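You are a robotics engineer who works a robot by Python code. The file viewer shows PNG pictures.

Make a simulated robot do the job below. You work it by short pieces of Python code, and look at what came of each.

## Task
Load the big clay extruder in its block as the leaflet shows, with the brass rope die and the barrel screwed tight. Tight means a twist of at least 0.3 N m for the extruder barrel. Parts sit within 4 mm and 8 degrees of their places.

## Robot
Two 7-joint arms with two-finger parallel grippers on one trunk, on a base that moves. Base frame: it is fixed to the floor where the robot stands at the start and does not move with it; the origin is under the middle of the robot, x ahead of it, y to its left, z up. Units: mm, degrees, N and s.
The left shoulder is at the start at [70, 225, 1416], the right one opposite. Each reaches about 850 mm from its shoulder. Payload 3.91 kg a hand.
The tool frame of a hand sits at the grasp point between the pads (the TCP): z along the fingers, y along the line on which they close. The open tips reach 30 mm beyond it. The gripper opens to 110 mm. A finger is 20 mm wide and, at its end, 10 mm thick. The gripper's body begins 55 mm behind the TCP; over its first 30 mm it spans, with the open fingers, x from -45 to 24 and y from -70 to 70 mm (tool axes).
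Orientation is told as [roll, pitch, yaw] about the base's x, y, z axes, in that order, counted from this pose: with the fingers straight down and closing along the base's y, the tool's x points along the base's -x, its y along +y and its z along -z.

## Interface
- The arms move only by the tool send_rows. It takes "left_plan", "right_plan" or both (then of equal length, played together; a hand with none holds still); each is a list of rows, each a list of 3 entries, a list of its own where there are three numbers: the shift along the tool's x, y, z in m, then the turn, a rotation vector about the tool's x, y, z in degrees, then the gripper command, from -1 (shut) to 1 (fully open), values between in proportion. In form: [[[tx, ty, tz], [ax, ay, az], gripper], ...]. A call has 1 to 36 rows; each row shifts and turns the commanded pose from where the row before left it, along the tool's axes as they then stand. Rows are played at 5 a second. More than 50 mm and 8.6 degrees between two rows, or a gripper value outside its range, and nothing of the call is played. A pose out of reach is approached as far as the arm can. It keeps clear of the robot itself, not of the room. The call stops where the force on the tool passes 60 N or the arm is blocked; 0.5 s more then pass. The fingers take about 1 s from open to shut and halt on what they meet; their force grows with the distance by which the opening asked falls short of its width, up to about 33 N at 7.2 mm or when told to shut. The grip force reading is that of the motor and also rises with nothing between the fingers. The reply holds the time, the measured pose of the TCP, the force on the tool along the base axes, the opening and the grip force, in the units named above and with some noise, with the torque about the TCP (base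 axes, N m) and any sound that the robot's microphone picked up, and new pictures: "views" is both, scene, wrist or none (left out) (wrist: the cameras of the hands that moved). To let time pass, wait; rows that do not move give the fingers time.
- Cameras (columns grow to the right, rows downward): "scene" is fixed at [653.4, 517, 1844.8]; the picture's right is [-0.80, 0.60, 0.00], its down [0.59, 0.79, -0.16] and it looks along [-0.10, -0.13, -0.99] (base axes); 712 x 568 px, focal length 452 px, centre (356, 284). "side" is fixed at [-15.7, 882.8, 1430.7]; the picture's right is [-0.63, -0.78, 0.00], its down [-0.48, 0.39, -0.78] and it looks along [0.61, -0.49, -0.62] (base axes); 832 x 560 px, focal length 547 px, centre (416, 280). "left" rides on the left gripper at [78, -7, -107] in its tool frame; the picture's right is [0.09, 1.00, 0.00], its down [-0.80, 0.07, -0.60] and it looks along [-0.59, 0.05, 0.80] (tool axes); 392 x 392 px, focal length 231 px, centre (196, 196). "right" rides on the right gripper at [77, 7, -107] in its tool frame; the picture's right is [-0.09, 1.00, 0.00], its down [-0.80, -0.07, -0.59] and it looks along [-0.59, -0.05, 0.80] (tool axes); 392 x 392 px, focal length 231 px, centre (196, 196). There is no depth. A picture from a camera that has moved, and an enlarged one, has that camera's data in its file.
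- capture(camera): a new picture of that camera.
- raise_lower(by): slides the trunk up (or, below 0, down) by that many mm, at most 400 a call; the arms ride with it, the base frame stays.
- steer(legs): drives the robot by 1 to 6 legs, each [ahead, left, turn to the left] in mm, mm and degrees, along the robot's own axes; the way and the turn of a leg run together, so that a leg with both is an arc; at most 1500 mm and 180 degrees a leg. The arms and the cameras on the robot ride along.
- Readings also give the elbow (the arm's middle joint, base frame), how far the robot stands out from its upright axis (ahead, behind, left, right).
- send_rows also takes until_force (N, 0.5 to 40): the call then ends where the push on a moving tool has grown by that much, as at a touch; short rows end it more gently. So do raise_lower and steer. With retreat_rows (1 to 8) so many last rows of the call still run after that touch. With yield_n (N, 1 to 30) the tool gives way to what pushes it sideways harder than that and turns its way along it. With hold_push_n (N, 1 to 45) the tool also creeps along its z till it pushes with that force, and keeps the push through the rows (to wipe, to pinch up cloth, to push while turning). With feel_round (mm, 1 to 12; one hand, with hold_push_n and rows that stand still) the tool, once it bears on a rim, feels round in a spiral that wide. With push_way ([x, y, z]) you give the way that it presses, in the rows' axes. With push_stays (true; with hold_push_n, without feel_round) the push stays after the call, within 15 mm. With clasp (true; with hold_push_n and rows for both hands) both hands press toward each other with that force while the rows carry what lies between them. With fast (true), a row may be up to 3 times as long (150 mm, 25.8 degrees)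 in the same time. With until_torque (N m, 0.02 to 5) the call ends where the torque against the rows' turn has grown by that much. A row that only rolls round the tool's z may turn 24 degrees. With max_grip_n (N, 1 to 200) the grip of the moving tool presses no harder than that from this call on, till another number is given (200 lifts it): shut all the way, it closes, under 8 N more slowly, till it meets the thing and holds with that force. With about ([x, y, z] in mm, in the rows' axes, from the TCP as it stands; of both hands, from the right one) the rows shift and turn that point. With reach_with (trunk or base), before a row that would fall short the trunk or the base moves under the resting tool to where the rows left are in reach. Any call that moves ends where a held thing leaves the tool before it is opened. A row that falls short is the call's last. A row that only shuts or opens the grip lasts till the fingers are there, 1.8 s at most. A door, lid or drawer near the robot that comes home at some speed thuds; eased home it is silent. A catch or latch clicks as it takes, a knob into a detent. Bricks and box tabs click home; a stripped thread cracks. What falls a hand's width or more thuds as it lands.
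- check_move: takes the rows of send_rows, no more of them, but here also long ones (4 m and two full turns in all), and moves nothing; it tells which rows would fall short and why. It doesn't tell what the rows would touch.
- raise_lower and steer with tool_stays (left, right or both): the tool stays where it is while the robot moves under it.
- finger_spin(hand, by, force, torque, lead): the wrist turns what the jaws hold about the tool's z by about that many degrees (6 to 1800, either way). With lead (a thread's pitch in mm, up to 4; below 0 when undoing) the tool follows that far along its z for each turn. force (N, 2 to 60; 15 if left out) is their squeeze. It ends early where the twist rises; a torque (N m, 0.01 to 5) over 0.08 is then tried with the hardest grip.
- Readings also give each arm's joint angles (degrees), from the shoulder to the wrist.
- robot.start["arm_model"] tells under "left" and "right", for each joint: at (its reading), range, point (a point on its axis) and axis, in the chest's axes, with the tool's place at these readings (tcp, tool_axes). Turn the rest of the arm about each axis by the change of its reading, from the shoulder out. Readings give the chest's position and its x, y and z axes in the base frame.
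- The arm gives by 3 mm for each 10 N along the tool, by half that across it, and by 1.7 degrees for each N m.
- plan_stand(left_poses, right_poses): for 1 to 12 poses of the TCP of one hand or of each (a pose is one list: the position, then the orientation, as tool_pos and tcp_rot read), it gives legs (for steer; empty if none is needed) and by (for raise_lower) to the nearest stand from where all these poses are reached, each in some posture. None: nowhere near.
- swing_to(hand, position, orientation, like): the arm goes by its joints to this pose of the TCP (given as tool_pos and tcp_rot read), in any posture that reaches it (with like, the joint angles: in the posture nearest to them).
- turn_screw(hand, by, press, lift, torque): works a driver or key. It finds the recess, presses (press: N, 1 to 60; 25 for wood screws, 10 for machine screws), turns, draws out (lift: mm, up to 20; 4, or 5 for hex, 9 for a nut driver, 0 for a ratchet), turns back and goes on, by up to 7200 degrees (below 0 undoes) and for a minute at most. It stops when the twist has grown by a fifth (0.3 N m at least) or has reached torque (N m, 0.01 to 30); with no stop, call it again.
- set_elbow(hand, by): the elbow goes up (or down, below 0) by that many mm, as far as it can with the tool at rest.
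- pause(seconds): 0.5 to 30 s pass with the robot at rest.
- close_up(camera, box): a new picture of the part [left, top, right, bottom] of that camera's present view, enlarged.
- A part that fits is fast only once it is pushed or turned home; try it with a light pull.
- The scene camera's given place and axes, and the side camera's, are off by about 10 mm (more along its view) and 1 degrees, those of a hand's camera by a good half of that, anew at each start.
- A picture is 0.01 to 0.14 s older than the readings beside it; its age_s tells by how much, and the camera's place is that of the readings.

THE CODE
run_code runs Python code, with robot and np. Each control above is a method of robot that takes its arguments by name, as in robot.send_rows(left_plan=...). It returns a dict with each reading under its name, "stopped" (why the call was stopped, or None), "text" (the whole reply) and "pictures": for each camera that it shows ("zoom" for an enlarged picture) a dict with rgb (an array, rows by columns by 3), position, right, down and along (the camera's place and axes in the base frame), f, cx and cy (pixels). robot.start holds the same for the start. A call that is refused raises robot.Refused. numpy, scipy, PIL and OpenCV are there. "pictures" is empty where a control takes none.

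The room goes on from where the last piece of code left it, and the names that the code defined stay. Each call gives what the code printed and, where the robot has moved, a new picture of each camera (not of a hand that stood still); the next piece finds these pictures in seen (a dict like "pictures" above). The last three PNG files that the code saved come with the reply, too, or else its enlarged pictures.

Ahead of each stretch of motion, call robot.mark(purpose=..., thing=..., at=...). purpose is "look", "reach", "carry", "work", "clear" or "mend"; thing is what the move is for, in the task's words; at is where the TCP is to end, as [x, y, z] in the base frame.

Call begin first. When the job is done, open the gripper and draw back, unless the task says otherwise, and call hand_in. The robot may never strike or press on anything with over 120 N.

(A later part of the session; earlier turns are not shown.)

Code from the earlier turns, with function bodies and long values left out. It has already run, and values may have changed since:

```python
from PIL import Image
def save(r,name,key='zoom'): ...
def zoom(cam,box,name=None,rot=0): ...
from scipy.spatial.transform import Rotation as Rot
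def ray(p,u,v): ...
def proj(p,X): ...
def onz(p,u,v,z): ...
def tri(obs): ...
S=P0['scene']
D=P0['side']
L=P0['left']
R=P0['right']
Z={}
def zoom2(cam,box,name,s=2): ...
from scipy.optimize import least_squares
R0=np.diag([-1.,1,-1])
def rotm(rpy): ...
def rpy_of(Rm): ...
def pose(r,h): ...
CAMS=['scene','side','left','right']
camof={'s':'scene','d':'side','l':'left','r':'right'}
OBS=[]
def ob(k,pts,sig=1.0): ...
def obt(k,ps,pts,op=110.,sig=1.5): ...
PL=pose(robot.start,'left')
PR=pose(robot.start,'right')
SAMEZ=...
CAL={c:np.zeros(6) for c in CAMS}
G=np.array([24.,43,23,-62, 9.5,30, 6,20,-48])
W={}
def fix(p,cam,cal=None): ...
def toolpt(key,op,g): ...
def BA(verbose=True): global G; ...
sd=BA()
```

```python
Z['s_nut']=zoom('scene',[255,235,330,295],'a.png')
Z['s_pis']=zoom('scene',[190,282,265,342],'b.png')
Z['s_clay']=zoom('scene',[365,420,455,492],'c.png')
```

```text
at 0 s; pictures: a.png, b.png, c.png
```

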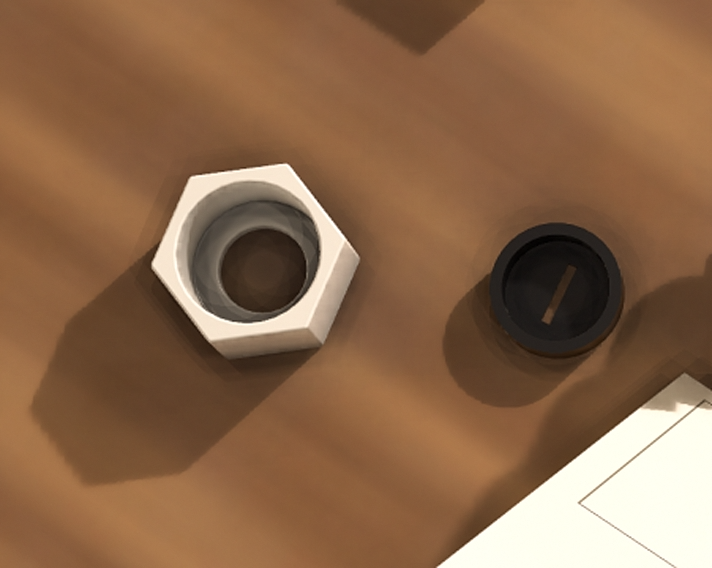

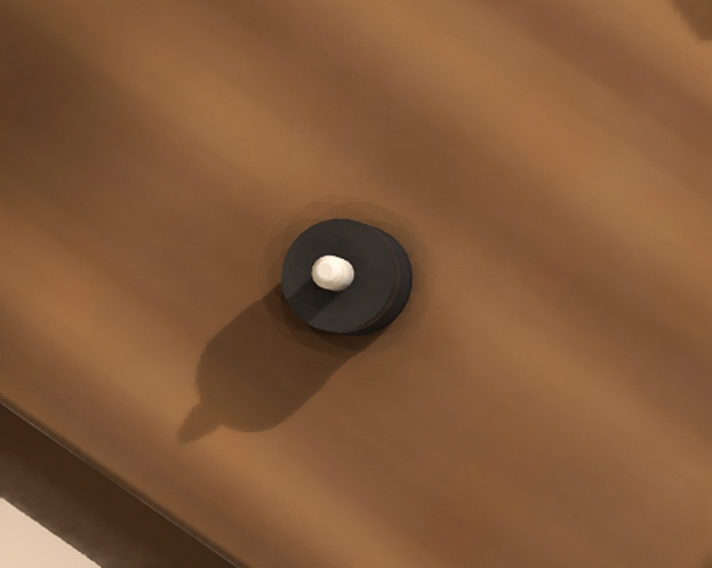

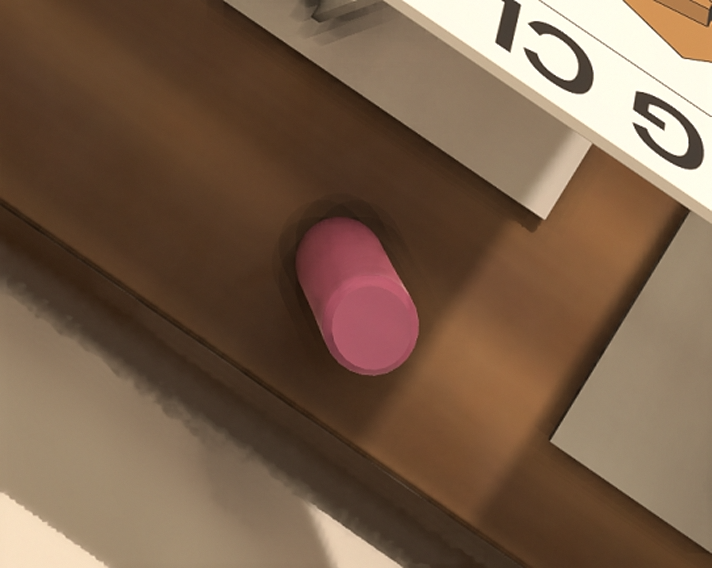

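```python
Z['d_nut']=zoom('side',[400,215,480,275],'a.png')
Z['d_clay']=zoom('side',[125,285,245,365],'b.png')
Z['d_top']=zoom('side',[470,140,560,200],'c.png')
```

```text
at 0 s; pictures: a.png, b.png, c.png
```

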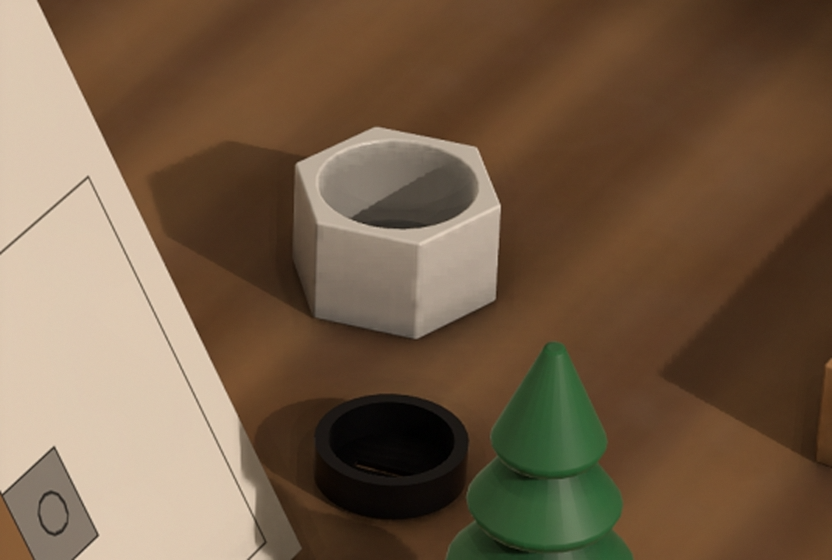

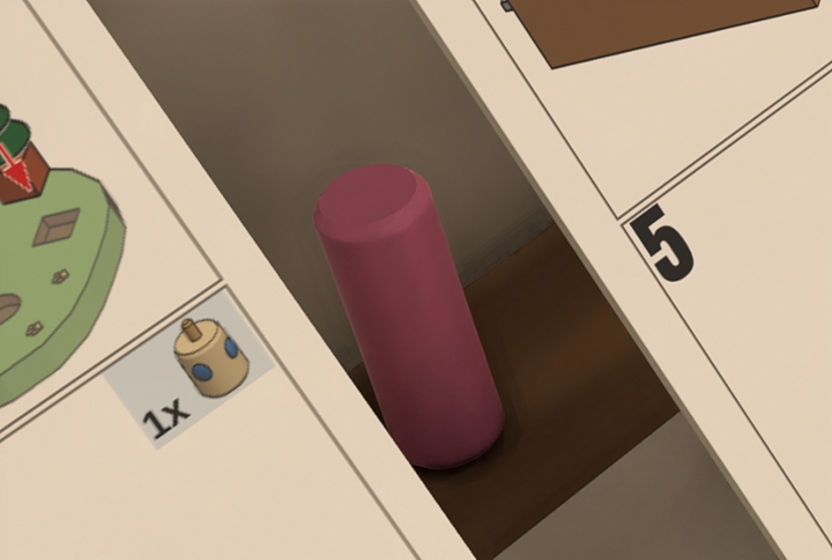

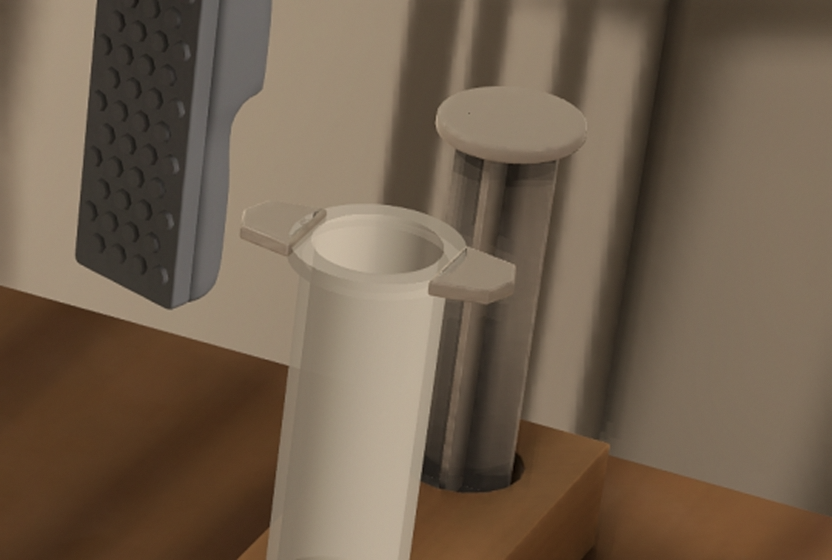

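```python
ob('s_nut',dict(N0=(191,177),N1=(287,164),N2=(344,242),N3=(308,328),N4=(211,342),N5=(152,264),N2b=(359,259),N3b=(323,346),blk=(556,288)),1.5)
ob('d_nut',dict(N0=(476,146),N1=(500,205),N2=(418,243),N3=(317,223),N4=(296,163),N5=(377,127),N2b=(415,338),N3b=(314,316),blk=(392,440)),1.5)
ob('s_clay',dict(clay=(373,328)),2); ob('d_clay',dict(clay=(368,196)),2)
SAMEZ.append(['N%d'%i for i in range(6)])
sd=BA()
F=lambda k:fix(Z[k],camof[k[0]])
for n in W:
    if n[0] in 'Nc' or n in('blk','bar','plu','brt','brh'): print(n,W[n])
def hexfit(P):
    P=np.array(P);c=P.mean(0);d=P-c
    a=np.arctan2(d[:,1],d[:,0]);ang=np.degrees(np.angle(np.exp(6j*a).sum()))/6
    return c,np.linalg.norm(d[:,:2],axis=1).mean(),ang
print('nut',hexfit([W['N%d'%i] for i in range(6)]));print('hole',hexfit([W['H%d'%i] for i in range(6)]))
def zat(p,u,v,xy):
    o,d=ray(p,u,v);t=((np.array(xy[:2])-o[:2])@d[:2])/(d[:2]@d[:2]);return o+t*d
print('block bottom',zat(F('d_block'),600,434,W['B']),zat(F('d_block'),380,357,W['C']))
print('hole floor',zat(F('d_block'),506,257,W['H4']),zat(F('d_block'),579,257,W['H5']))
def dia(k,a,b,z): 
    A=onz(F(k),*a,z);B=onz(F(k),*b,z);return round(np.linalg.norm(A-B),1),(A+B)/2
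print('nut bore',dia('s_nut',(177,253),(321,253),W['N0'][2]))
print('nut bottom hole',dia('s_nut',(220,270),(307,270),778))
print('black die',dia('s_nut',(490,288),(622,288),785.4),dia('s_nut',(503,288),(609,288),785.4))
print('brass',dia('s_dies',(518.5,211),(605,211),785.4),dia('s_dies',(527,211),(597,211),785.4))
print('barrel',dia('s_rack',(310,283),(447,283),904),dia('s_rack',(327,283),(427,283),904), 'wings',dia('s_rack',(305,366),(447,200),904),onz(F('s_rack'),305,366,904),onz(F('s_rack'),447,200,904))
print('plunger',dia('s_rack',(109,144),(227,144),904))
print('clay',dia('s_clay',(326,324),(419,324),W['clay'][2]-3))
print('piston',dia('s_pis',(282,276),(398,276),795),dia('s_pis',(312,273),(346,273),808),dia('s_pis',(298,278),(412,278),776))
print('shadow pin',onz(F('s_pis'),183,437,774), 'shadow nut',onz(F('s_nut'),88,485,774),onz(F('s_nut'),186,471,774),onz(F('s_nut'),32,408,774))
S_=fix(S,'scene');D_=fix(D,'side');L_=fix(L,'left');R_=fix(R,'right')
print('leaflet',tri([(S_,269,319),(D_,359,129)]),tri([(S_,474,459),(D_,158,242)]),tri([(S_,328,276),(D_,427,289)]),tri([(S_,479,374),(D_,278,423)]))
print('leaflet2',tri([(S_,475,502),(D_,109,244)]),tri([(S_,480,402),(D_,236,430)]))
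for n,uv in dict(t1=(232,105),t2=(110,266),t3=(712,420),t4=(520,568)).items(): print(n,onz(S_,*uv,774))
```

```text
rms 0.5504715281854979
scene [0.79, 2.12, 10.03, -1.02, -0.63, -0.13] [1.01, 1.0, 1.05, 0.08, 0.08, 0.06]
side [6.65, 9.65, -7.59, 0.47, 0.56, -0.31] [0.62, 1.34, 1.25, 0.1, 0.05, 0.09]
left [0.4, -1.64, -0.82, 0.82, -0.7, 0.46] [0.12, 0.54, 0.64, 0.12, 0.05, 0.05]
right [3.45, -7.03, -7.34, -0.1, -0.15, 0.24] [0.17, 0.57, 0.64, 0.14, 0.08, 0.08]
G [ 22.8  46.   25.2 -62.3   9.6  29.9   5.4  17.2 -47.4]
  bad left ('p', -1, -1) [ 5.9 -4.6]
bar [673.1  49.2 903.9]
brh [328.3 690.7 777.3]
brt [328.4 690.7 785.3]
plu [699.3 -26.4 903.5]
N0 [679.8 221.  804.6]
N1 [658.8 232.5 804.5]
N2 [658.9 256.7 804.5]
N2b [658.7 256.2 779. ]
N3 [678.5 268.9 804.5]
N3b [678.8 268.8 779.3]
N4 [699.6 257.4 804.5]
N5 [699.9 233.  804.5]
blk [623.6 293.8 788. ]
clay [705.3 764.3 854.4]
nut (array([679.2, 244.9, 804.5]), np.float64(23.846630895963774), np.float64(-28.99626157028217))
hole (array([548.1, 163.5, 804.2]), np.float64(25.157939070210336), np.float64(-10.809005470733377))
block bottom [495.7 192.6 779.7] [570.4 218.5 779.3]
hole floor [572.3 158.4 793. ] [556.4 139.5 793.6]
nut bore (np.float64(35.4), array([679.3, 245. , 804.6]))
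nut bottom hole (np.float64(21.9), array([679.5, 243.7, 778. ]))
black die (np.float64(33.0), array([623.6, 293.3, 785.4])) (np.float64(26.5), array([623.6, 293.3, 785.4]))
brass (np.float64(33.2), array([328.5, 690.7, 785.4])) (np.float64(26.9), array([328.4, 690.8, 785.4]))
barrel (np.float64(41.8), array([672.7,  49.4, 904. ])) (np.float64(30.5), array([673. ,  49.1, 904. ])) wings (np.float64(66.7), array([673.1,  48.9, 904. ])) [705.3  57.6 904. ] [640.9  40.1 904. ]
plunger (np.float64(36.3), array([699.1, -26.4, 904. ]))
clay (np.float64(24.4), array([704.9, 764.2, 851.4]))
piston (np.float64(28.4), array([849.4, 260.2, 795. ])) (np.float64(8.2), array([848.6, 261.2, 808. ])) (np.float64(28.4), array([850.3, 258.1, 776. ]))
shadow pin [907.2 264.5 774. ] shadow nut [746.7 260.9 774. ] [725.  272.8 774. ] [746.7 236.4 774. ]
leaflet (array([ 749.5,  378.9, 1044.1]), [np.float64(0.1233501230195002), np.float64(0.12335012301968572)]) (array([ 610.1,  775.3, 1043.5]), [np.float64(0.1574127781998967), np.float64(0.1574127781998731)]) (array([610.7, 328.3, 745.3]), [np.float64(1.4867503451749038), np.float64(1.4867503451748318)]) (array([471.1, 723.3, 785.2]), [np.float64(1.3031528100970453), np.float64(1.3031528100972087)])
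leaflet2 (array([ 650.4,  826.5, 1040.8]), [np.float64(3.3012043796398056), np.float64(3.301204379639633)]) (array([506.4, 774.3, 774.4]), [np.float64(0.12954955064530874), np.float64(0.12954955064523704)])
t1 [ 545.9 -165.7  774. ]
t2 [1014.7   -1.7  774. ]
t3 [ 113.7 1116.8  774. ]
t4 [ 657.7 1097.6  774. ]
at 0 s; pictures: none, as the robot has not moved
```

```python
SAMEZ.append(['brt','stt','blk'])
sd=BA()
for n in W:
    if n in('A','C','N0','N2b','clay','blk','bar','plu','brt','brh','stt','bp','rb'): print(n,W[n])
print('nut',hexfit([W['N%d'%i] for i in range(6)]));print('hole',hexfit([W['H%d'%i] for i in range(6)]))
zoom('side',[330,460,380,500],'a.png')
zoom('side',[330,130,385,215],'b.png')
zoom('side',[290,320,350,385],'c.png')
```

```text
rms 0.5786159907472317
scene [0.49, 2.82, 10.49, -0.96, -0.58, -0.18] [1.0, 0.98, 1.05, 0.07, 0.08, 0.06]
side [6.3, 8.0, -7.15, 0.35, 0.61, -0.39] [0.61, 1.23, 1.25, 0.09, 0.05, 0.08]
left [0.37, -1.28, -0.82, 0.95, -0.68, 0.45] [0.12, 0.54, 0.64, 0.12, 0.05, 0.05]
right [3.48, -6.62, -7.34, 0.05, -0.17, 0.22] [0.18, 0.55, 0.64, 0.13, 0.08, 0.08]
G [ 22.6  46.   25.2 -62.3   9.6  29.9   5.4  17.3 -47.5]
  bad left ('p', -1, -1) [ 6.  -4.7]
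A [525.1 108.  804. ]
C [569.8 218.5 804. ]
bar [672.8  49.2 903.3]
bp [528.7 217.1 783.5]
brh [327.4 690.4 777.9]
brt [327.6 690.3 786.5]
plu [699.  -26.5 902.7]
rb [659.2  88.2 783.6]
stt [447.8 654.8 786.5]
N0 [679.1 220.9 804. ]
N2b [658.  256.2 778.5]
blk [623.1 293.4 786.7]
clay [704.2 764.1 854.1]
nut (array([678.5, 244.9, 803.9]), np.float64(23.833869563549097), np.float64(-28.939276121973858))
hole (array([547.5, 163.4, 804. ]), np.float64(25.14413008855136), np.float64(-10.758898160157935))
at 0 s; pictures: a.png, b.png, c.png
```

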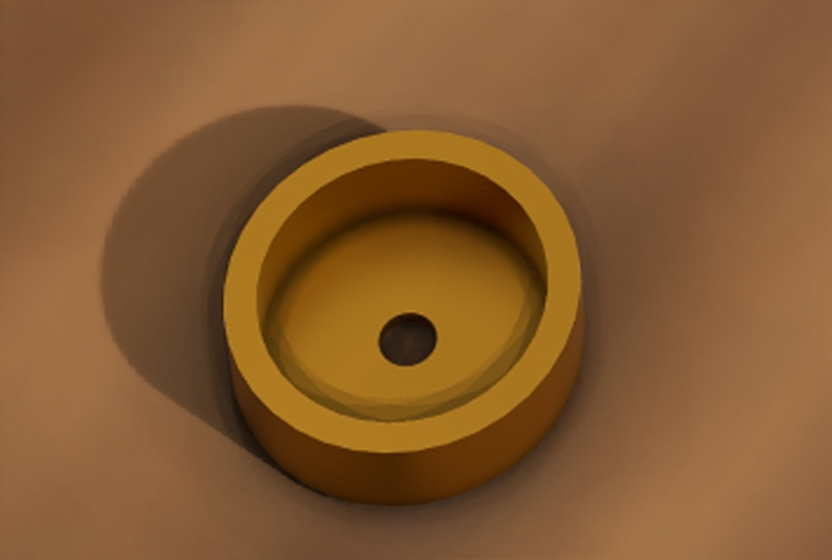

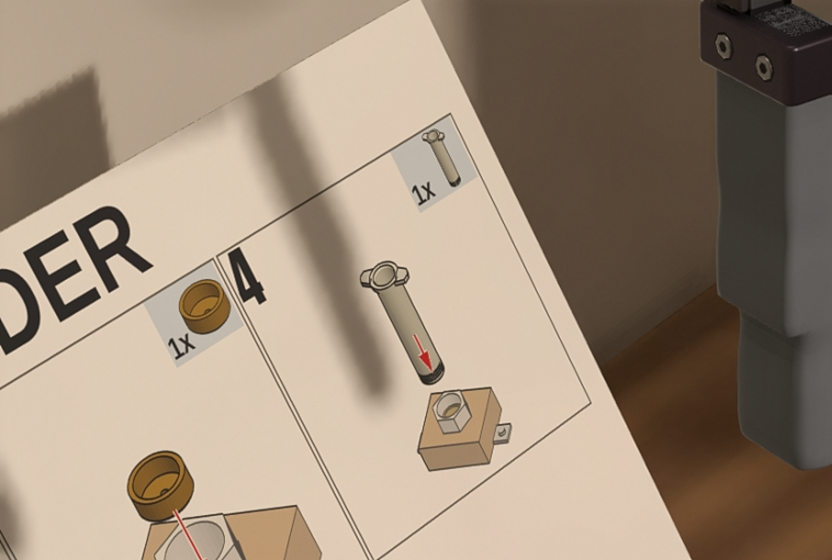

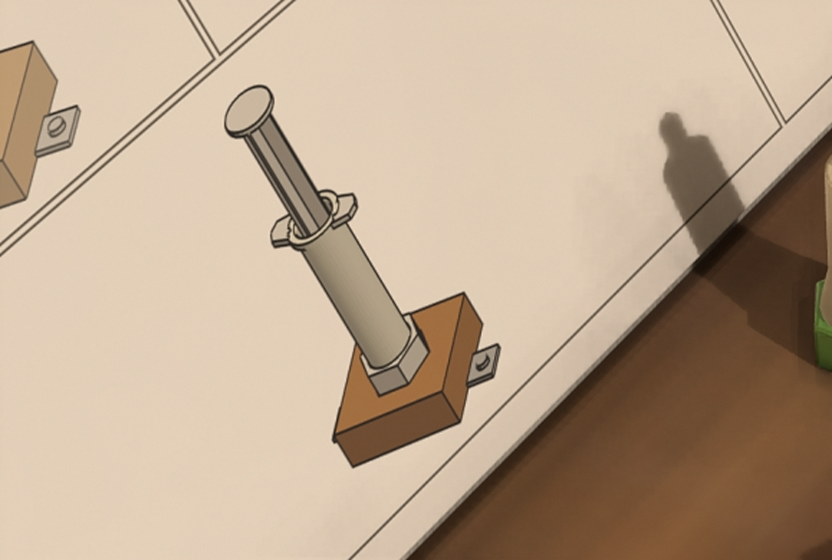

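```python
Z['s_wall']=zoom('scene',[0,120,200,300],'a.png')
Z['s_gap']=zoom('scene',[380,370,560,540],'b.png')
Z['d_gap']=zoom('side',[70,220,330,450],'c.png')
```

```text
at 0 s; pictures: a.png, b.png, c.png
```

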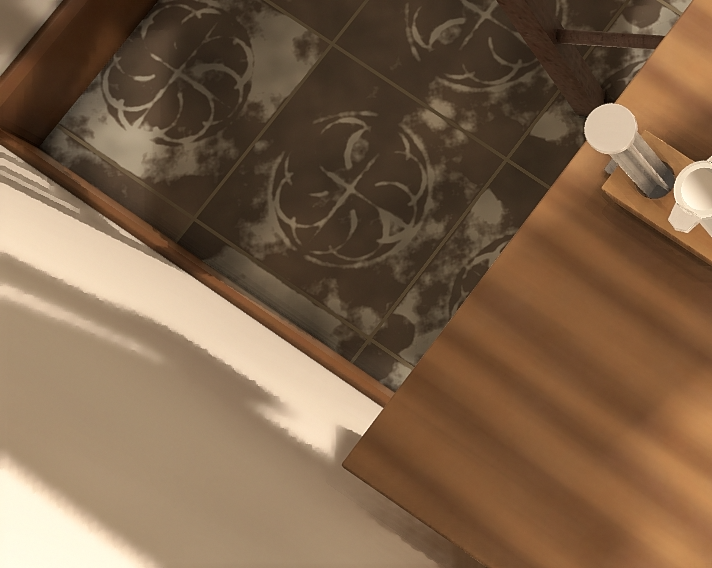

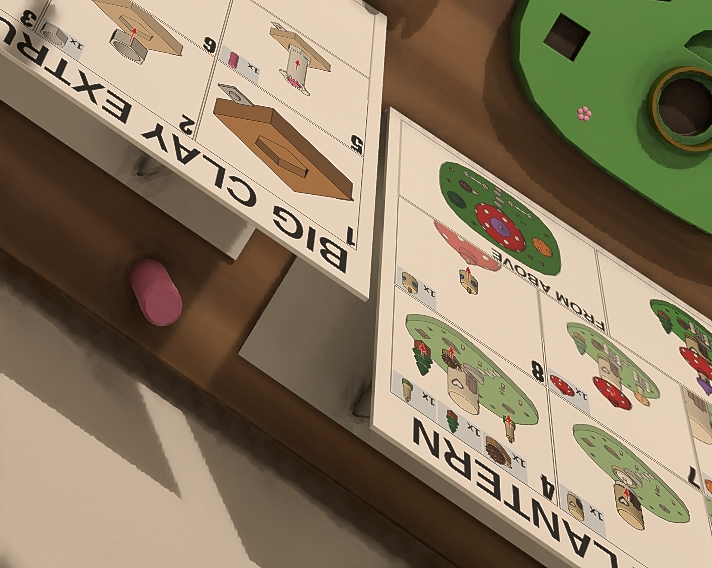

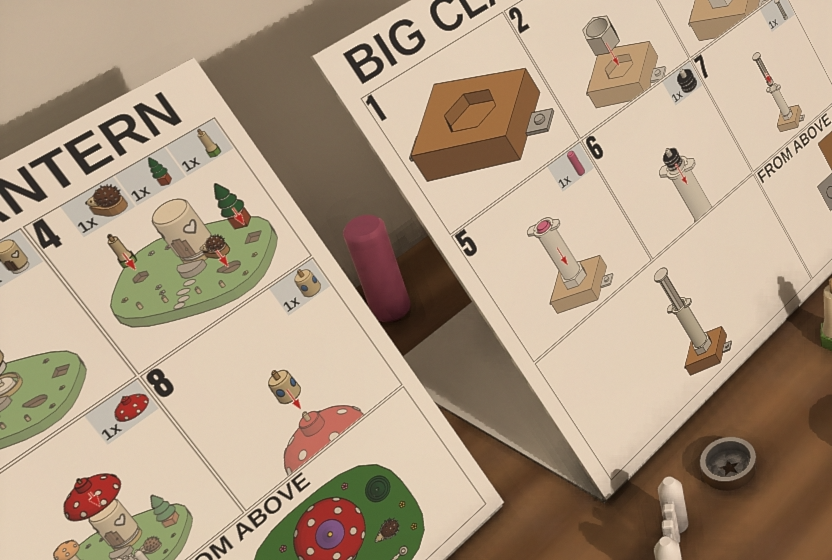

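```python
S_=fix(S,'scene');D_=fix(D,'side')
TZ=778.3
a=onz(F('s_wall'),343,465,TZ); b=onz(F('s_gap'),400,530,TZ); b2=onz(F('s_clay'),530,568,TZ); b3=onz(F('s_clay'),0,205,TZ); b4=onz(F('s_pis'),0,402,TZ)
print(a,b,b2,b3,b4)
t=(b2-a);t/=np.linalg.norm(t);n=np.array([t[1],-t[0],0]);print('n',n.round(3).tolist(),np.degrees(np.arctan2(n[1],n[0])))
def tf(X): X=np.array(X);return np.array([X@n,X@t,X[2]])
print('table back',tf(a),tf(b2),tf(b3),tf(b4))
print('front',tf(onz(S_,232,105,TZ)),tf(onz(F('s_dies'),712,90,TZ)))
print('skirt foot',tf(onz(F('s_wall'),40,148,0)),tf(onz(F('s_wall'),394,391,0)))
for z in(80,100,150): print('skirt top',z,tf(onz(F('s_wall'),0,143,z)),tf(onz(F('s_wall'),384,407,z)))
for nm,o in dict(l1top=[(F('s_gap'),368,296),(F('d_gap'),313,56)],l2top=[(F('s_gap'),372,428),(F('d_gap'),194,59)],l1bot=[(F('s_gap'),386,17),(F('d_gap'),606,497)],l2bot=[(F('s_gap'),391,108),(F('d_gap'),503,503)]).items():
    X,e=tri(o);print(nm,X,tf(X),e[0])
print('l1 other',tf([749.5,378.9,1044.1]))
print('foot1',tf(onz(F('s_gap'),233,259,TZ+3)),'foot2',tf(onz(F('s_gap'),239,354,TZ+3)))
print('clay',tf(W['clay']),'piston',tf([849,259,790]),'block',tf([547.5,163.4,804]),'robot',tf([0,0,0]))
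zoom('side',[380,0,640,260],'a.png')
```

```text
[1016.7    2.1  778.3] [669.7 986.  778.3] [712.3 860.2 778.3] [772.6 693.8 778.3] [936.6 231.7 778.3]
n [0.942, 0.334, 0.0] 19.53120819834199
table back [ 958.9 -338.   778.3] [958.9 572.6 778.3] [960.1 395.6 778.3] [960.2 -94.8 778.3]
front [ 460.1 -336.   778.3] [464.8 567.6 778.3]
skirt foot [  967.9 -1403.6     0. ] [ 968.1 -791.4    0. ]
skirt top 80 [  983.8 -1378.8    80. ] [ 983.6 -742.9   80. ]
skirt top 100 [  981.6 -1360.    100. ] [ 981.4 -731.3  100. ]
skirt top 150 [  976. -1313.   150.] [ 975.9 -702.5  150. ]
l1top [ 609.5  775.2 1041.8] [ 833.6  526.8 1041.8] 0.6076576283621321
l2top [ 646.8  824.2 1040.5] [ 885.1  560.5 1040.5] 0.6390344779007103
l1bot [470.8 724.3 783.1] [685.8 525.2 783.1] 0.1414829920646815
l2bot [505.7 773.2 781.4] [735.1 559.7 781.4] 0.25334818128656256
l1 other [ 833.   106.5 1044.1]
foot1 [877.5 523.6 781.3] foot2 [926.4 559.1 781.3]
clay [919.1 484.7 854.1] piston [886.7 -39.7 790. ] block [570.6 -29.  804. ] robot [0. 0. 0.]
at 0 s; pictures: a.png
```

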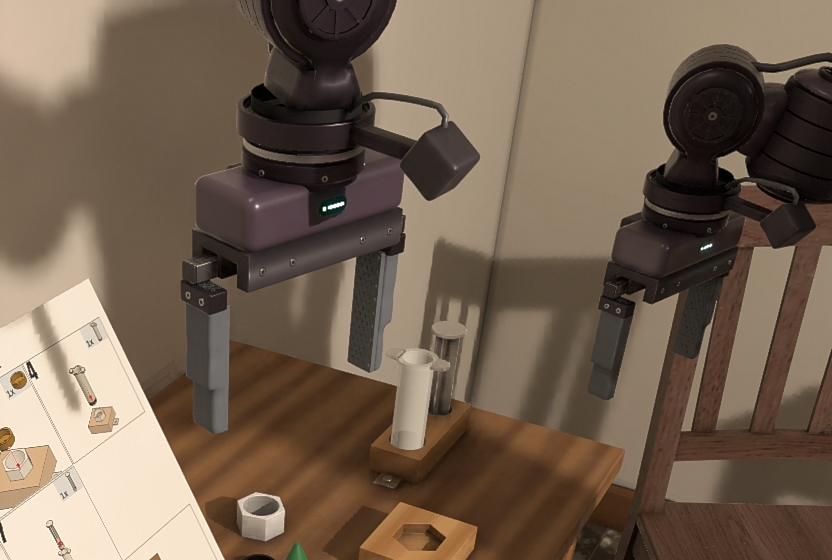

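```python
from PIL import ImageDraw
def boxedges(x0,x1,y0,y1,z0,z1):
    c=np.array([[x,y,z] for x in(x0,x1) for y in(y0,y1) for z in(z0,z1)],float)
    return [(c[i],c[j]) for i in range(8) for j in range(i) if bin(i^j).count('1')==1]
def circ(c,r,ax=(0,0,1),n=36):
    ax=np.array(ax,float);ax/=np.linalg.norm(ax);u=np.cross(ax,[1,0.3,0.1]);u/=np.linalg.norm(u);v=np.cross(ax,u)
    P=[np.array(c)+r*(np.cos(a)*u+np.sin(a)*v) for a in np.linspace(0,2*np.pi,n+1)]
    return list(zip(P[:-1],P[1:]))
def overlay(p,edges,name,ps=None,col=(0,255,0),s=1):
    im=Image.fromarray(p['rgb']) if isinstance(p['rgb'],np.ndarray) else p['rgb']
    if s!=1: im=im.resize((im.width*s,im.height*s),Image.BICUBIC)
    d=ImageDraw.Draw(im)
    for a,b in edges:
        if ps is not None: a=ps[0]+ps[1]@a;b=ps[0]+ps[1]@b
        d.line([tuple(s*proj(p,a)),tuple(s*proj(p,b))],fill=col,width=1)
    im.save(name)
Z['d_lh']=zoom('side',[385,0,560,150]);Z['s_lh']=zoom('scene',[405,90,585,280]);Z['s_rh']=zoom('scene',[230,0,370,130])
E=boxedges(-22.5,22.5,-56,56,-75,-55)+boxedges(-22,22,-56,56,-108,-75)+boxedges(-45,-22,-18,18,-105,-65)+circ((0,0,-135),36)+circ((0,0,-112),36)+boxedges(62,104,-24,10,-135,-95)
overlay(F('d_lh'),E,'a.png',PL);overlay(F('s_lh'),E,'b.png',PL);overlay(F('s_rh'),E,'c.png',PR)
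```

```text
at 0 s; pictures: a.png, b.png, c.png
```

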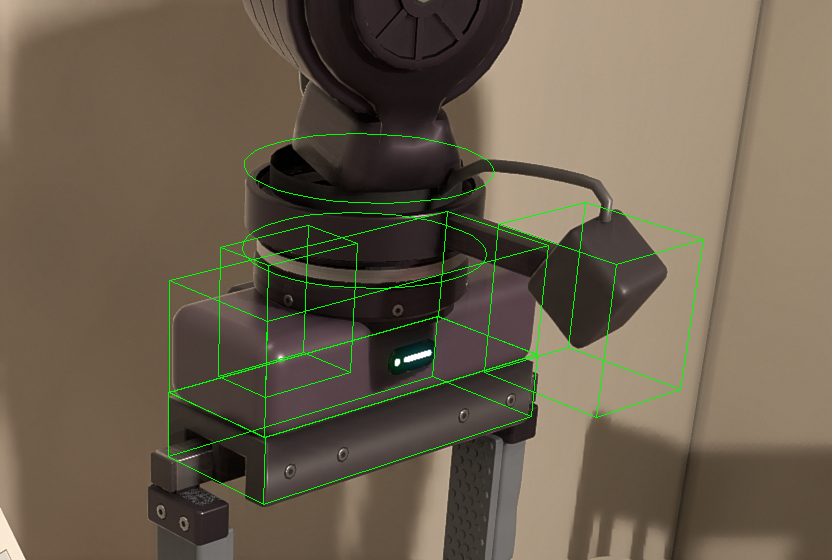

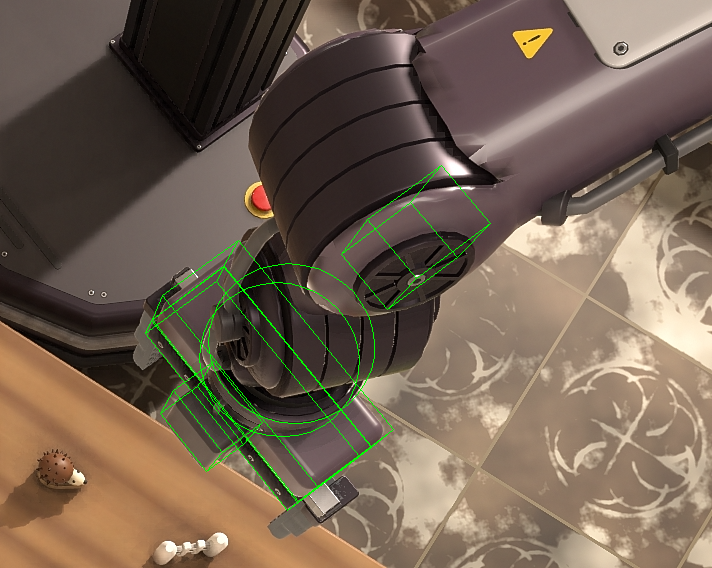

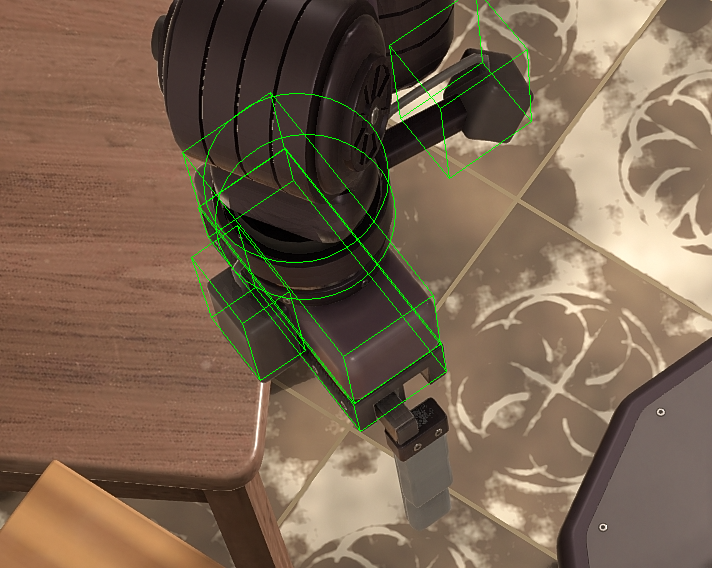

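```python
AM=robot.start['arm_model']
def fk(h,q):
    m=AM[h];Rm=np.eye(3);p=np.zeros(3);pts=[];axs=[]
    for i in range(7):
        a=Rm@np.array(m['axis'][i]);a/=np.linalg.norm(a);c=Rm@np.array(m['point'][i])+p
        pts.append(c);axs.append(a)
        Ri=Rot.from_rotvec(a*np.radians(q[i]-m['at'][i])).as_matrix()
        Rm=Ri@Rm;p=Ri@(p-c)+c
    return Rm@np.array(m['tcp'])+p,Rm@np.array(m['tool_axes']).T,np.array(pts),np.array(axs)
for h in('left','right'):
    p,Rm,pts,axs=fk(h,AM[h]['at']);print(h,np.linalg.norm(np.diff(pts,axis=0),axis=1),p)
def ik(h,p,Rm,q0,it=80):
    q=np.array(q0,float);lo,hi=np.array(AM[h]['range']).T;lo=lo+3;hi=hi-3
    for k in range(it):
        P,Rr,pts,axs=fk(h,q)
        e=np.r_[p-P,200*Rot.from_matrix(Rm@Rr.T).as_rotvec()]
        if np.linalg.norm(e)<.3: break
        J=np.array([np.r_[np.cross(axs[i],P-pts[i]),200*axs[i]] for i in range(7)]).T
        w=np.ones(7)
        for _ in range(3):
            Jw=J*w;dq=np.degrees(w*(Jw.T@np.linalg.solve(Jw@Jw.T+100*np.eye(6),e)))
            bad=((q>=hi-1e-6)&(dq>0))|((q<=lo+1e-6)&(dq<0))
            if not bad.any(): break
            w[bad]=0
        dq*=min(1,15/max(1e-9,np.abs(dq).max()));q=np.clip(q+dq,lo,hi)
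    return q,np.linalg.norm(e)
def Rz(a): return Rot.from_euler('z',a,degrees=True).as_matrix()
TA=np.degrees(np.arctan2(n[1],n[0]));NN=n.copy();TT=t.copy()
def tf(X): X=np.array(X);return np.array([X@NN,X@TT,X[2]])
def ft(X): return X[0]*NN+X[1]*TT+np.array([0,0,X[2]])
tg=dict(nut=[678.5,245,818,0,0,-29],die=[327.6,690.3,812,0,0,20],block=[547.5,163.4,835,0,0,-11],barrel=[672.8,49.2,915,0,0,-75],plu=[699,-26.5,915,0,0,-30],pis=[849,260,820,0,0,0],clay=[704.5,764,862,0,0,20],hi=[547.5,163.4,1070,0,0,-30])
r=robot.plan_stand(left_poses=list(tg.values()));print(r['text'])
r=robot.plan_stand(left_poses=[tg[k] for k in('die','block','clay')],right_poses=[tg[k] for k in('nut','block','barrel','plu','pis')]);print(r['text'])
# base radius
for uv in[(346,125),(349,160),(368,190),(395,207),(365,85)]:
    print([ (z,np.linalg.norm(onz(S_,*uv,z)[:2]).round()) for z in(100,200,300)])
```

```text
left [ 70.   90.  210.9 285.7  75.   55. ] [ 415.8  450.7 -279.2]
right [ 70.   90.  210.9 285.7  75.   55. ] [ 436.2   23.7 -410.6]
legs: [[225.0, 150.0, 0.0], [0.0, 0.0, -15.0]]
by: -400.0
legs: [[375.0, 150.0, 0.0], [0.0, 0.0, 15.0]]
by: -100.0
[(100, np.float64(290.0)), (200, np.float64(272.0)), (300, np.float64(264.0))]
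[(100, np.float64(262.0)), (200, np.float64(271.0)), (300, np.float64(286.0))]
[(100, np.float64(250.0)), (200, np.float64(278.0)), (300, np.float64(307.0))]
[(100, np.float64(254.0)), (200, np.float64(288.0)), (300, np.float64(321.0))]
[(100, np.float64(341.0)), (200, np.float64(292.0)), (300, np.float64(250.0))]
at 0 s; pictures: scene, side
```

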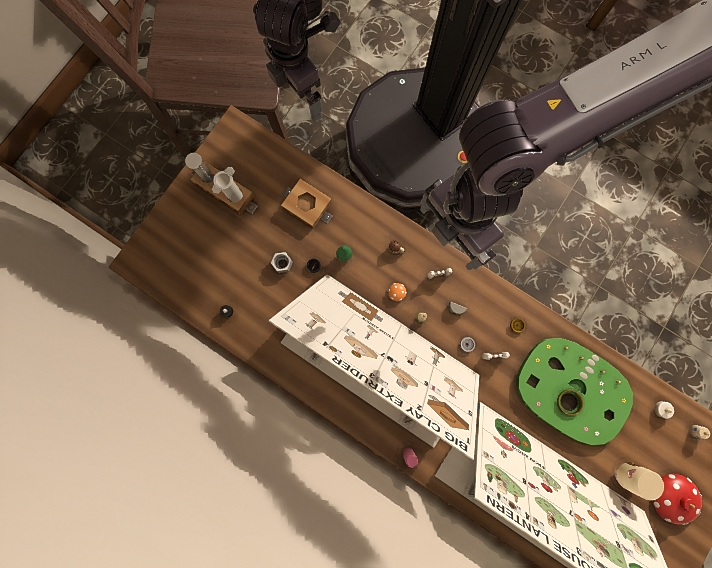

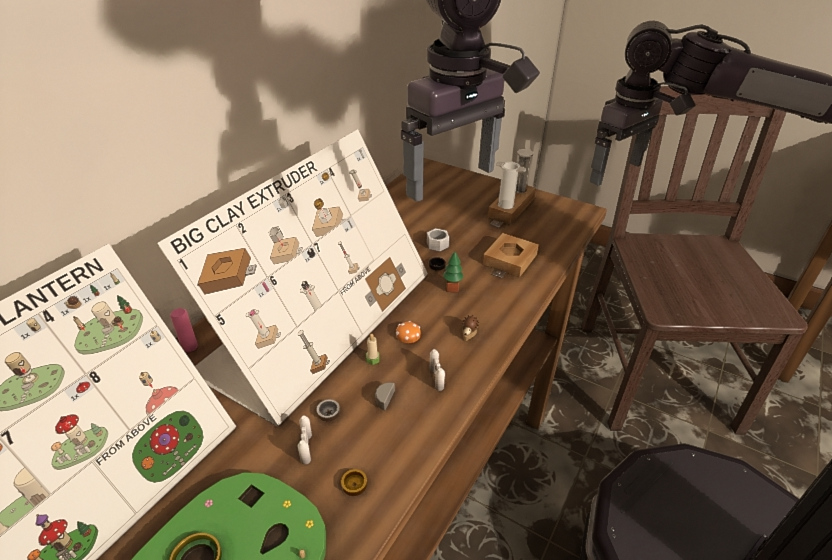

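```python
for uv in[(179,497),(180,410),(136,380)]:
    X,e=tri([(F('s_gap'),*uv),(F('d_gap'),119,66)]);print(uv,tf(X),e[0])
WALL=980.
def surf_box(x0,x1,y0,y1,z0,z1,k=5):
    return np.concatenate([np.linspace(a,b,max(2,int(np.linalg.norm(a-b)/k))) for a,b in boxedges(x0,x1,y0,y1,z0,z1)])
def cyl_pts(c,ax,r,h):
    ax=np.array(ax,float);return np.concatenate([[e[0] for e in circ(np.array(c)+ax*s,r,ax,20)] for s in np.linspace(-h,h,max(2,int(h/8)))])
def hand_pts(op,h='left'):
    cy=-7 if h=='left' else 7
    return np.concatenate([surf_box(-22.5,22.5,-56,56,-106,-55),surf_box(-45,-22,-18,18,-105,-65),surf_box(64,102,cy-16,cy+16,-138,-98),
      cyl_pts((0,0,-122),(0,0,1),37,16),surf_box(-11,11,-op/2-18,op/2+18,-55,8),surf_box(-10,10,-op/2-10,op/2+10,8,30)])
def d_board(P,n0,n1,t0,t1,z0=780,z1=1043):
    a=np.array([n0,z0]);b=np.array([n1,z1]);d=b-a
    s=np.clip(((P[:,[0,2]]-a)@d)/(d@d),0,1);e=P[:,[0,2]]-a-s[:,None]*d
    dt=np.maximum(0,np.maximum(t0-P[:,1],P[:,1]-t1))
    return np.sqrt((e**2).sum(1)+dt**2)-3
def clear_world(Pw):
    P=np.c_[Pw@NN,Pw@TT,Pw[:,2]]
    return dict(wall=(WALL-P[:,0]).min(),l1=d_board(P,687,836,106,527).min(),l2=d_board(P,738,888,560,985).min())
CL=np.array([704.5,764.1,854.0])
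res=[]
for th in range(-180,180,15):
  for ph in range(-20,21,5):
    Rm=rotm([0,0,TA+th])@Rot.from_euler('y',ph,degrees=True).as_matrix()
    g=CL-[0,0,10]; p=g-Rm@np.array([0,0,20.])
    H=np.concatenate([hand_pts(42),cyl_pts((0,0,-190),(0,0,1),50,30)])
    cs=[clear_world((Rm@H.T).T+p+[0,0,dz]) for dz in range(0,240,15)]
    c={k:min(x[k] for x in cs) for k in cs[0]}
    res.append((min(c.values()),th,ph,c,cs[0]))
res.sort(key=lambda x:-x[0])
for r_ in res[:25]: print(round(r_[0],1),r_[1],r_[2],{k:round(float(v)) for k,v in r_[3].items()},{k:round(float(v)) for k,v in r_[4].items()})
```

```text
(179, 497) [990.5 533.3 979.6] 18.78546538128725
(180, 410) [962.2 525.3 986.2] 37.64190027434405
(136, 380) [970.  510.1 976. ] 49.0080024124739
7.7 -105 20 {'wall': 8, 'l1': 10, 'l2': 26} {'wall': 8, 'l1': 13, 'l2': 35}
7.7 75 -20 {'wall': 8, 'l1': 10, 'l2': 52} {'wall': 8, 'l1': 13, 'l2': 73}
7.5 -120 10 {'wall': 8, 'l1': 10, 'l2': 37} {'wall': 8, 'l1': 13, 'l2': 48}
7.5 60 -10 {'wall': 8, 'l1': 9, 'l2': 37} {'wall': 8, 'l1': 13, 'l2': 48}
5.9 -105 15 {'wall': 6, 'l1': 13, 'l2': 24} {'wall': 6, 'l1': 17, 'l2': 31}
5.9 75 -15 {'wall': 6, 'l1': 13, 'l2': 51} {'wall': 6, 'l1': 17, 'l2': 67}
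4.6 -90 0 {'wall': 5, 'l1': 24, 'l2': 5} {'wall': 5, 'l1': 32, 'l2': 25}
4.6 -90 20 {'wall': 5, 'l1': 24, 'l2': 20} {'wall': 5, 'l1': 30, 'l2': 33}
4.6 90 0 {'wall': 5, 'l1': 24, 'l2': 29} {'wall': 5, 'l1': 32, 'l2': 31}
4.6 -90 -5 {'wall': 5, 'l1': 24, 'l2': 5} {'wall': 5, 'l1': 32, 'l2': 16}
4.6 -90 5 {'wall': 5, 'l1': 24, 'l2': 5} {'wall': 5, 'l1': 32, 'l2': 21}
4.6 -90 10 {'wall': 5, 'l1': 24, 'l2': 5} {'wall': 5, 'l1': 31, 'l2': 17}
4.6 -90 15 {'wall': 5, 'l1': 24, 'l2': 8} {'wall': 5, 'l1': 31, 'l2': 22}
4.6 90 -20 {'wall': 5, 'l1': 24, 'l2': 60} {'wall': 5, 'l1': 30, 'l2': 84}
4.6 90 -15 {'wall': 5, 'l1': 24, 'l2': 53} {'wall': 5, 'l1': 31, 'l2': 75}
4.6 90 -10 {'wall': 5, 'l1': 24, 'l2': 45} {'wall': 5, 'l1': 31, 'l2': 60}
4.6 90 -5 {'wall': 5, 'l1': 24, 'l2': 38} {'wall': 5, 'l1': 32, 'l2': 46}
4.6 90 5 {'wall': 5, 'l1': 24, 'l2': 16} {'wall': 5, 'l1': 32, 'l2': 16}
4.4 -120 15 {'wall': 11, 'l1': 4, 'l2': 39} {'wall': 11, 'l1': 4, 'l2': 44}
4.1 -120 5 {'wall': 4, 'l1': 15, 'l2': 31} {'wall': 4, 'l1': 23, 'l2': 42}
4.1 60 -5 {'wall': 4, 'l1': 15, 'l2': 31} {'wall': 4, 'l1': 23, 'l2': 42}
4.1 -105 10 {'wall': 4, 'l1': 15, 'l2': 24} {'wall': 4, 'l1': 22, 'l2': 34}
4.1 75 -10 {'wall': 4, 'l1': 15, 'l2': 44} {'wall': 4, 'l1': 22, 'l2': 58}
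3.3 60 -15 {'wall': 11, 'l1': 3, 'l2': 42} {'wall': 11, 'l1': 4, 'l2': 56}
2.4 105 5 {'wall': 2, 'l1': 18, 'l2': 14} {'wall': 2, 'l1': 27, 'l2': 14}
at 0 s; pictures: none, as the robot has not moved
```

```python
def Ry(a): return Rot.from_euler('y',a,degrees=True).as_matrix()
def Rx(a): return Rot.from_euler('x',a,degrees=True).as_matrix()
Rclay=rotm([0,0,TA-107])@Ry(17);pclay=CL-[0,0,10]-Rclay@np.array([0,0,20.])
TG=dict(nut=(np.array([678.5,245,818]),rotm([0,0,-29])),block=(np.array([547.5,163.4,835]),rotm([0,0,-11])),die=(np.array([327.6,690.3,812]),rotm([0,0,-10])),
 barrel=(np.array([672.8,49.2,915]),rotm([0,0,-75])),clay=(pclay,Rclay),clayup=(pclay+[0,0,290],Rclay),hi=(np.array([547.5,163.4,1070]),rotm([0,0,-30])),pis=(np.array([849,260,820.]),rotm([0,0,-30])),plu=(np.array([699,-26.5,915]),rotm([0,0,-30])))
def tochest(st,p,Rm):
    c=np.array([st[0],st[1],1417+st[3]])+Rz(st[2])@np.array([5.8,2.1,0])
    return Rz(-st[2])@(p-c),Rz(-st[2])@Rm
def wristdist(h,st,p,Rm):
    P,Rr=tochest(st,p,Rm);j6=P-190*Rr[:,2]
    return np.linalg.norm(j6-np.array(AM[h]['point'][1]))
out=[]
for n0 in(150,165):
  for t0 in range(-50,401,25):
    for hd in range(-90,1,10):
      for dz in(-150,-200,-250,-300,-350):
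        xy=ft([n0,t0,0]);st=(xy[0],xy[1],TA+hd,dz)
        d={k:wristdist('left',st,*v) for k,v in TG.items()}
        out.append((max(d.values()),n0,t0,hd,dz,d))
out.sort(key=lambda x:x[0])
for hd in range(-90,-10,10):
  for dz in(-200,-300):
    o=[x for x in out if x[3]==hd and x[4]==dz and x[1]==165][0];print(o[1:5],{k:int(v) for k,v in o[5].items()})
```

```text
(165, 275, -90, -200) {'nut': 441, 'block': 352, 'die': 427, 'barrel': 476, 'clay': 584, 'clayup': 570, 'hi': 298, 'pis': 591, 'plu': 542}
(165, 325, -90, -300) {'nut': 430, 'block': 348, 'die': 344, 'barrel': 505, 'clay': 545, 'clayup': 582, 'hi': 365, 'pis': 587, 'plu': 575}
(165, 225, -80, -200) {'nut': 429, 'block': 341, 'die': 432, 'barrel': 464, 'clay': 580, 'clayup': 566, 'hi': 285, 'pis': 580, 'plu': 530}
(165, 275, -80, -300) {'nut': 417, 'block': 336, 'die': 349, 'barrel': 492, 'clay': 540, 'clayup': 577, 'hi': 352, 'pis': 575, 'plu': 562}
(165, 175, -70, -200) {'nut': 424, 'block': 334, 'die': 439, 'barrel': 455, 'clay': 582, 'clayup': 568, 'hi': 276, 'pis': 575, 'plu': 521}
(165, 225, -70, -300) {'nut': 410, 'block': 327, 'die': 356, 'barrel': 483, 'clay': 541, 'clayup': 579, 'hi': 344, 'pis': 569, 'plu': 553}
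(165, 150, -60, -200) {'nut': 435, 'block': 347, 'die': 428, 'barrel': 471, 'clay': 581, 'clayup': 567, 'hi': 292, 'pis': 585, 'plu': 537}
(165, 200, -60, -300) {'nut': 423, 'block': 343, 'die': 344, 'barrel': 499, 'clay': 541, 'clayup': 578, 'hi': 359, 'pis': 581, 'plu': 569}
(165, 100, -50, -200) {'nut': 439, 'block': 347, 'die': 441, 'barrel': 469, 'clay': 596, 'clayup': 582, 'hi': 291, 'pis': 591, 'plu': 534}
(165, 150, -50, -300) {'nut': 427, 'block': 340, 'die': 359, 'barrel': 496, 'clay': 556, 'clayup': 592, 'hi': 357, 'pis': 586, 'plu': 565}
(165, 75, -40, -200) {'nut': 459, 'block': 364, 'die': 439, 'barrel': 489, 'clay': 608, 'clayup': 594, 'hi': 312, 'pis': 612, 'plu': 553}
(165, 125, -40, -300) {'nut': 448, 'block': 360, 'die': 358, 'barrel': 516, 'clay': 570, 'clayup': 606, 'hi': 376, 'pis': 608, 'plu': 584}
(165, 50, -30, -200) {'nut': 482, 'block': 383, 'die': 444, 'barrel': 509, 'clay': 627, 'clayup': 614, 'hi': 334, 'pis': 636, 'plu': 572}
(165, 100, -30, -300) {'nut': 472, 'block': 380, 'die': 365, 'barrel': 537, 'clay': 591, 'clayup': 626, 'hi': 395, 'pis': 633, 'plu': 603}
(165, 0, -20, -200) {'nut': 497, 'block': 390, 'die': 475, 'barrel': 512, 'clay': 662, 'clayup': 650, 'hi': 341, 'pis': 654, 'plu': 572}
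(165, 50, -20, -300) {'nut': 486, 'block': 384, 'die': 399, 'barrel': 537, 'clay': 626, 'clayup': 659, 'hi': 399, 'pis': 649, 'plu': 601}
at 0 s; pictures: none, as the robot has not moved
```

```python
from scipy.spatial.transform import Slerp
from scipy.ndimage import uniform_filter1d
LAST=dict(robot.start)
GR={'left':1.0,'right':1.0}
def g_of(mm): return float(np.clip(mm/55-1,-1,1))
def cur(h='left'): return pose(LAST,h)
def sample(start,wps,v=40.,w=7.,blend=0.,N=None,ease=2.0):
    """start,(p,R) ; wps list of (p,R); returns poses at 5 Hz with eased ends and rounded corners"""
    P=[np.array(start[0],float)]+[np.array(x[0],float) for x in wps];Rs=Rot.from_matrix([start[1]]+[x[1] for x in wps])
    seg=[max(np.linalg.norm(P[i+1]-P[i])/v,np.degrees((Rs[i].inv()*Rs[i+1]).magnitude())/w,1e-4) for i in range(len(P)-1)]
    s=np.r_[0,np.cumsum(seg)];ds=.02;ss=np.linspace(0,s[-1],max(3,int(s[-1]/ds)))
    PP=np.array([np.interp(ss,s,np.array(P)[:,k]) for k in range(3)]).T
    Q=Slerp(s,Rs)(np.clip(ss,0,s[-1])).as_quat()
    for i in range(1,len(Q)):
        if Q[i]@Q[i-1]<0: Q[i]*=-1
    X=np.c_[PP,Q]
    if blend>0 and len(P)>2:
        k=min(int(blend/v/ds),len(X)-2)
        Xp=np.r_[2*X[0]-X[k:0:-1],X,2*X[-1]-X[-2:-k-2:-1]]
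        X=uniform_filter1d(Xp,2*k+1,axis=0)[k:len(Xp)-k]
    n_=N or max(2,int(np.ceil(s[-1]+ease)))
    u=(np.arange(n_)+.5);e=min(ease,n_/2) if ease else 1e-6
    vel=np.minimum(1,np.minimum(u/e,(n_-u)/e));f=np.cumsum(vel)/vel.sum()
    out=[]
    for a in f:
        x=np.array([np.interp(a*s[-1],ss,X[:,k]) for k in range(7)])
        out.append((x[:3],Rot.from_quat(x[3:]).as_matrix()))
    out[-1]=(P[-1],Rs[-1].as_matrix())
    return out
def torows(start,poses,g):
    gs=g if hasattr(g,'__len__') else [g]*len(poses);rows=[];p,Rm=start
    for (q,Rq),gg in zip(poses,gs):
        rows.append([((Rm.T@(q-p))/1000).tolist(),np.degrees(Rot.from_matrix(Rm.T@Rq).as_rotvec()).tolist(),float(gg)]);p,Rm=q,Rq
    return rows
def show(r,h='left'):
    print('t',r.get('time'),'stopped:',r['stopped'])
    print(' pos',r[h+'_tool_pos'],'rot',r[h+'_tcp_rot'],'open',r[h+'_opening'],'grip',r[h+'_grip_force'],'\n F',r[h+'_force'],'T',r[h+'_torque'],'\n q',r[h+'_joint angles'],'elbow',r[h+'_elbow'])
    std=('time','left_','right_','trunk travel','robot x','stands out','chest ')
    for l in r['text'].split('\n'):
        if not l.startswith(std): print('  >',l)
def upd(r,h='left',quiet=False):
    LAST.update(r)
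    if not quiet: show(r,h)
    return r
def send(rows,h='left',quiet=False,**kw):
    r=robot.send_rows(**{h+'_plan':rows},**kw);GR[h]=rows[-1][2];return upd(r,h,quiet)
def plan(wps,h='left',g=None,**kw):
    st=cur(h);ps=sample(st,wps,**kw)
    gs=GR[h] if g is None else g
    return torows(st,ps,gs),ps
def chk(rows,h='left'):
    for i in range(0,1): print(len(rows),'rows:',robot.check_move(**{h+'_plan':rows[:36]})['text'])
STAND=ft([160,115,0]);HD=-25.
print(STAND)
st=(STAND[0],STAND[1],HD,-270)
q=AM['left']['at']
for k in('nut','block','die','barrel','hi','clayup','clay','pis','plu'):
    qq,e=ik('left',*tochest(st,*TG[k]),q);print(k,qq,round(e,1),int(wristdist('left',st,*TG[k])))
pl=Rz(-HD)@(np.array([678.5,245,0])-STAND)+[-1.4,.7,1180];print(pl)
psl=sample(cur('left'),[(pl,rotm([0,0,-4]))],N=9);psr=sample(cur('right'),[(np.array([375,-165,1030.]),rotm([0,0,0]))],N=9)
rl=torows(cur('left'),psl,g_of(66));rr=torows(cur('right'),psr,1.0)
print(robot.check_move(left_plan=rl,right_plan=rr)['text'])
```

```text
[112.3 161.9   0. ]
nut [-59.6 134.7  31.9 100.3 -51.9  14.9 135.1] 0.0 439
block [-63.  134.4  46.7 120.5 -58.1   6.8 169. ] 21.7 347
die [  28.   139.2 -113.9  115.5  -12.    17.1   83.2] 0.0 388
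barrel [-63.  144.   58.1  97.3 -61.3  17.8 101.8] 47.4 494
hi [-25.9 140.6  50.7 120.4 -73.3  43.3 155.5] 0.0 343
clayup [-37.8 134.9 -40.   30.8 -72.8  72.4 -13.2] 0.1 600
clay [-38.  112.3 -16.5  55.6 -52.5  27.8  12.8] 0.0 579
pis [-63.  144.   20.2  72.7 -34.   31.  128.1] 43.6 598
plu [-63.  144.   57.3  96.5 -50.5  16.  149. ] 98.7 561
[ 476.6  315.3 1180. ]
right hand would fall short: row 4, 7, 8, 9 (row 4: the arm would meet the robot's body; short by 19.0 mm and 0.0 degrees; another posture of the arm reaches the last pose; with reach_with the robot looks for a place from which the rows are in reach)
at 0 s; pictures: scene, side
```

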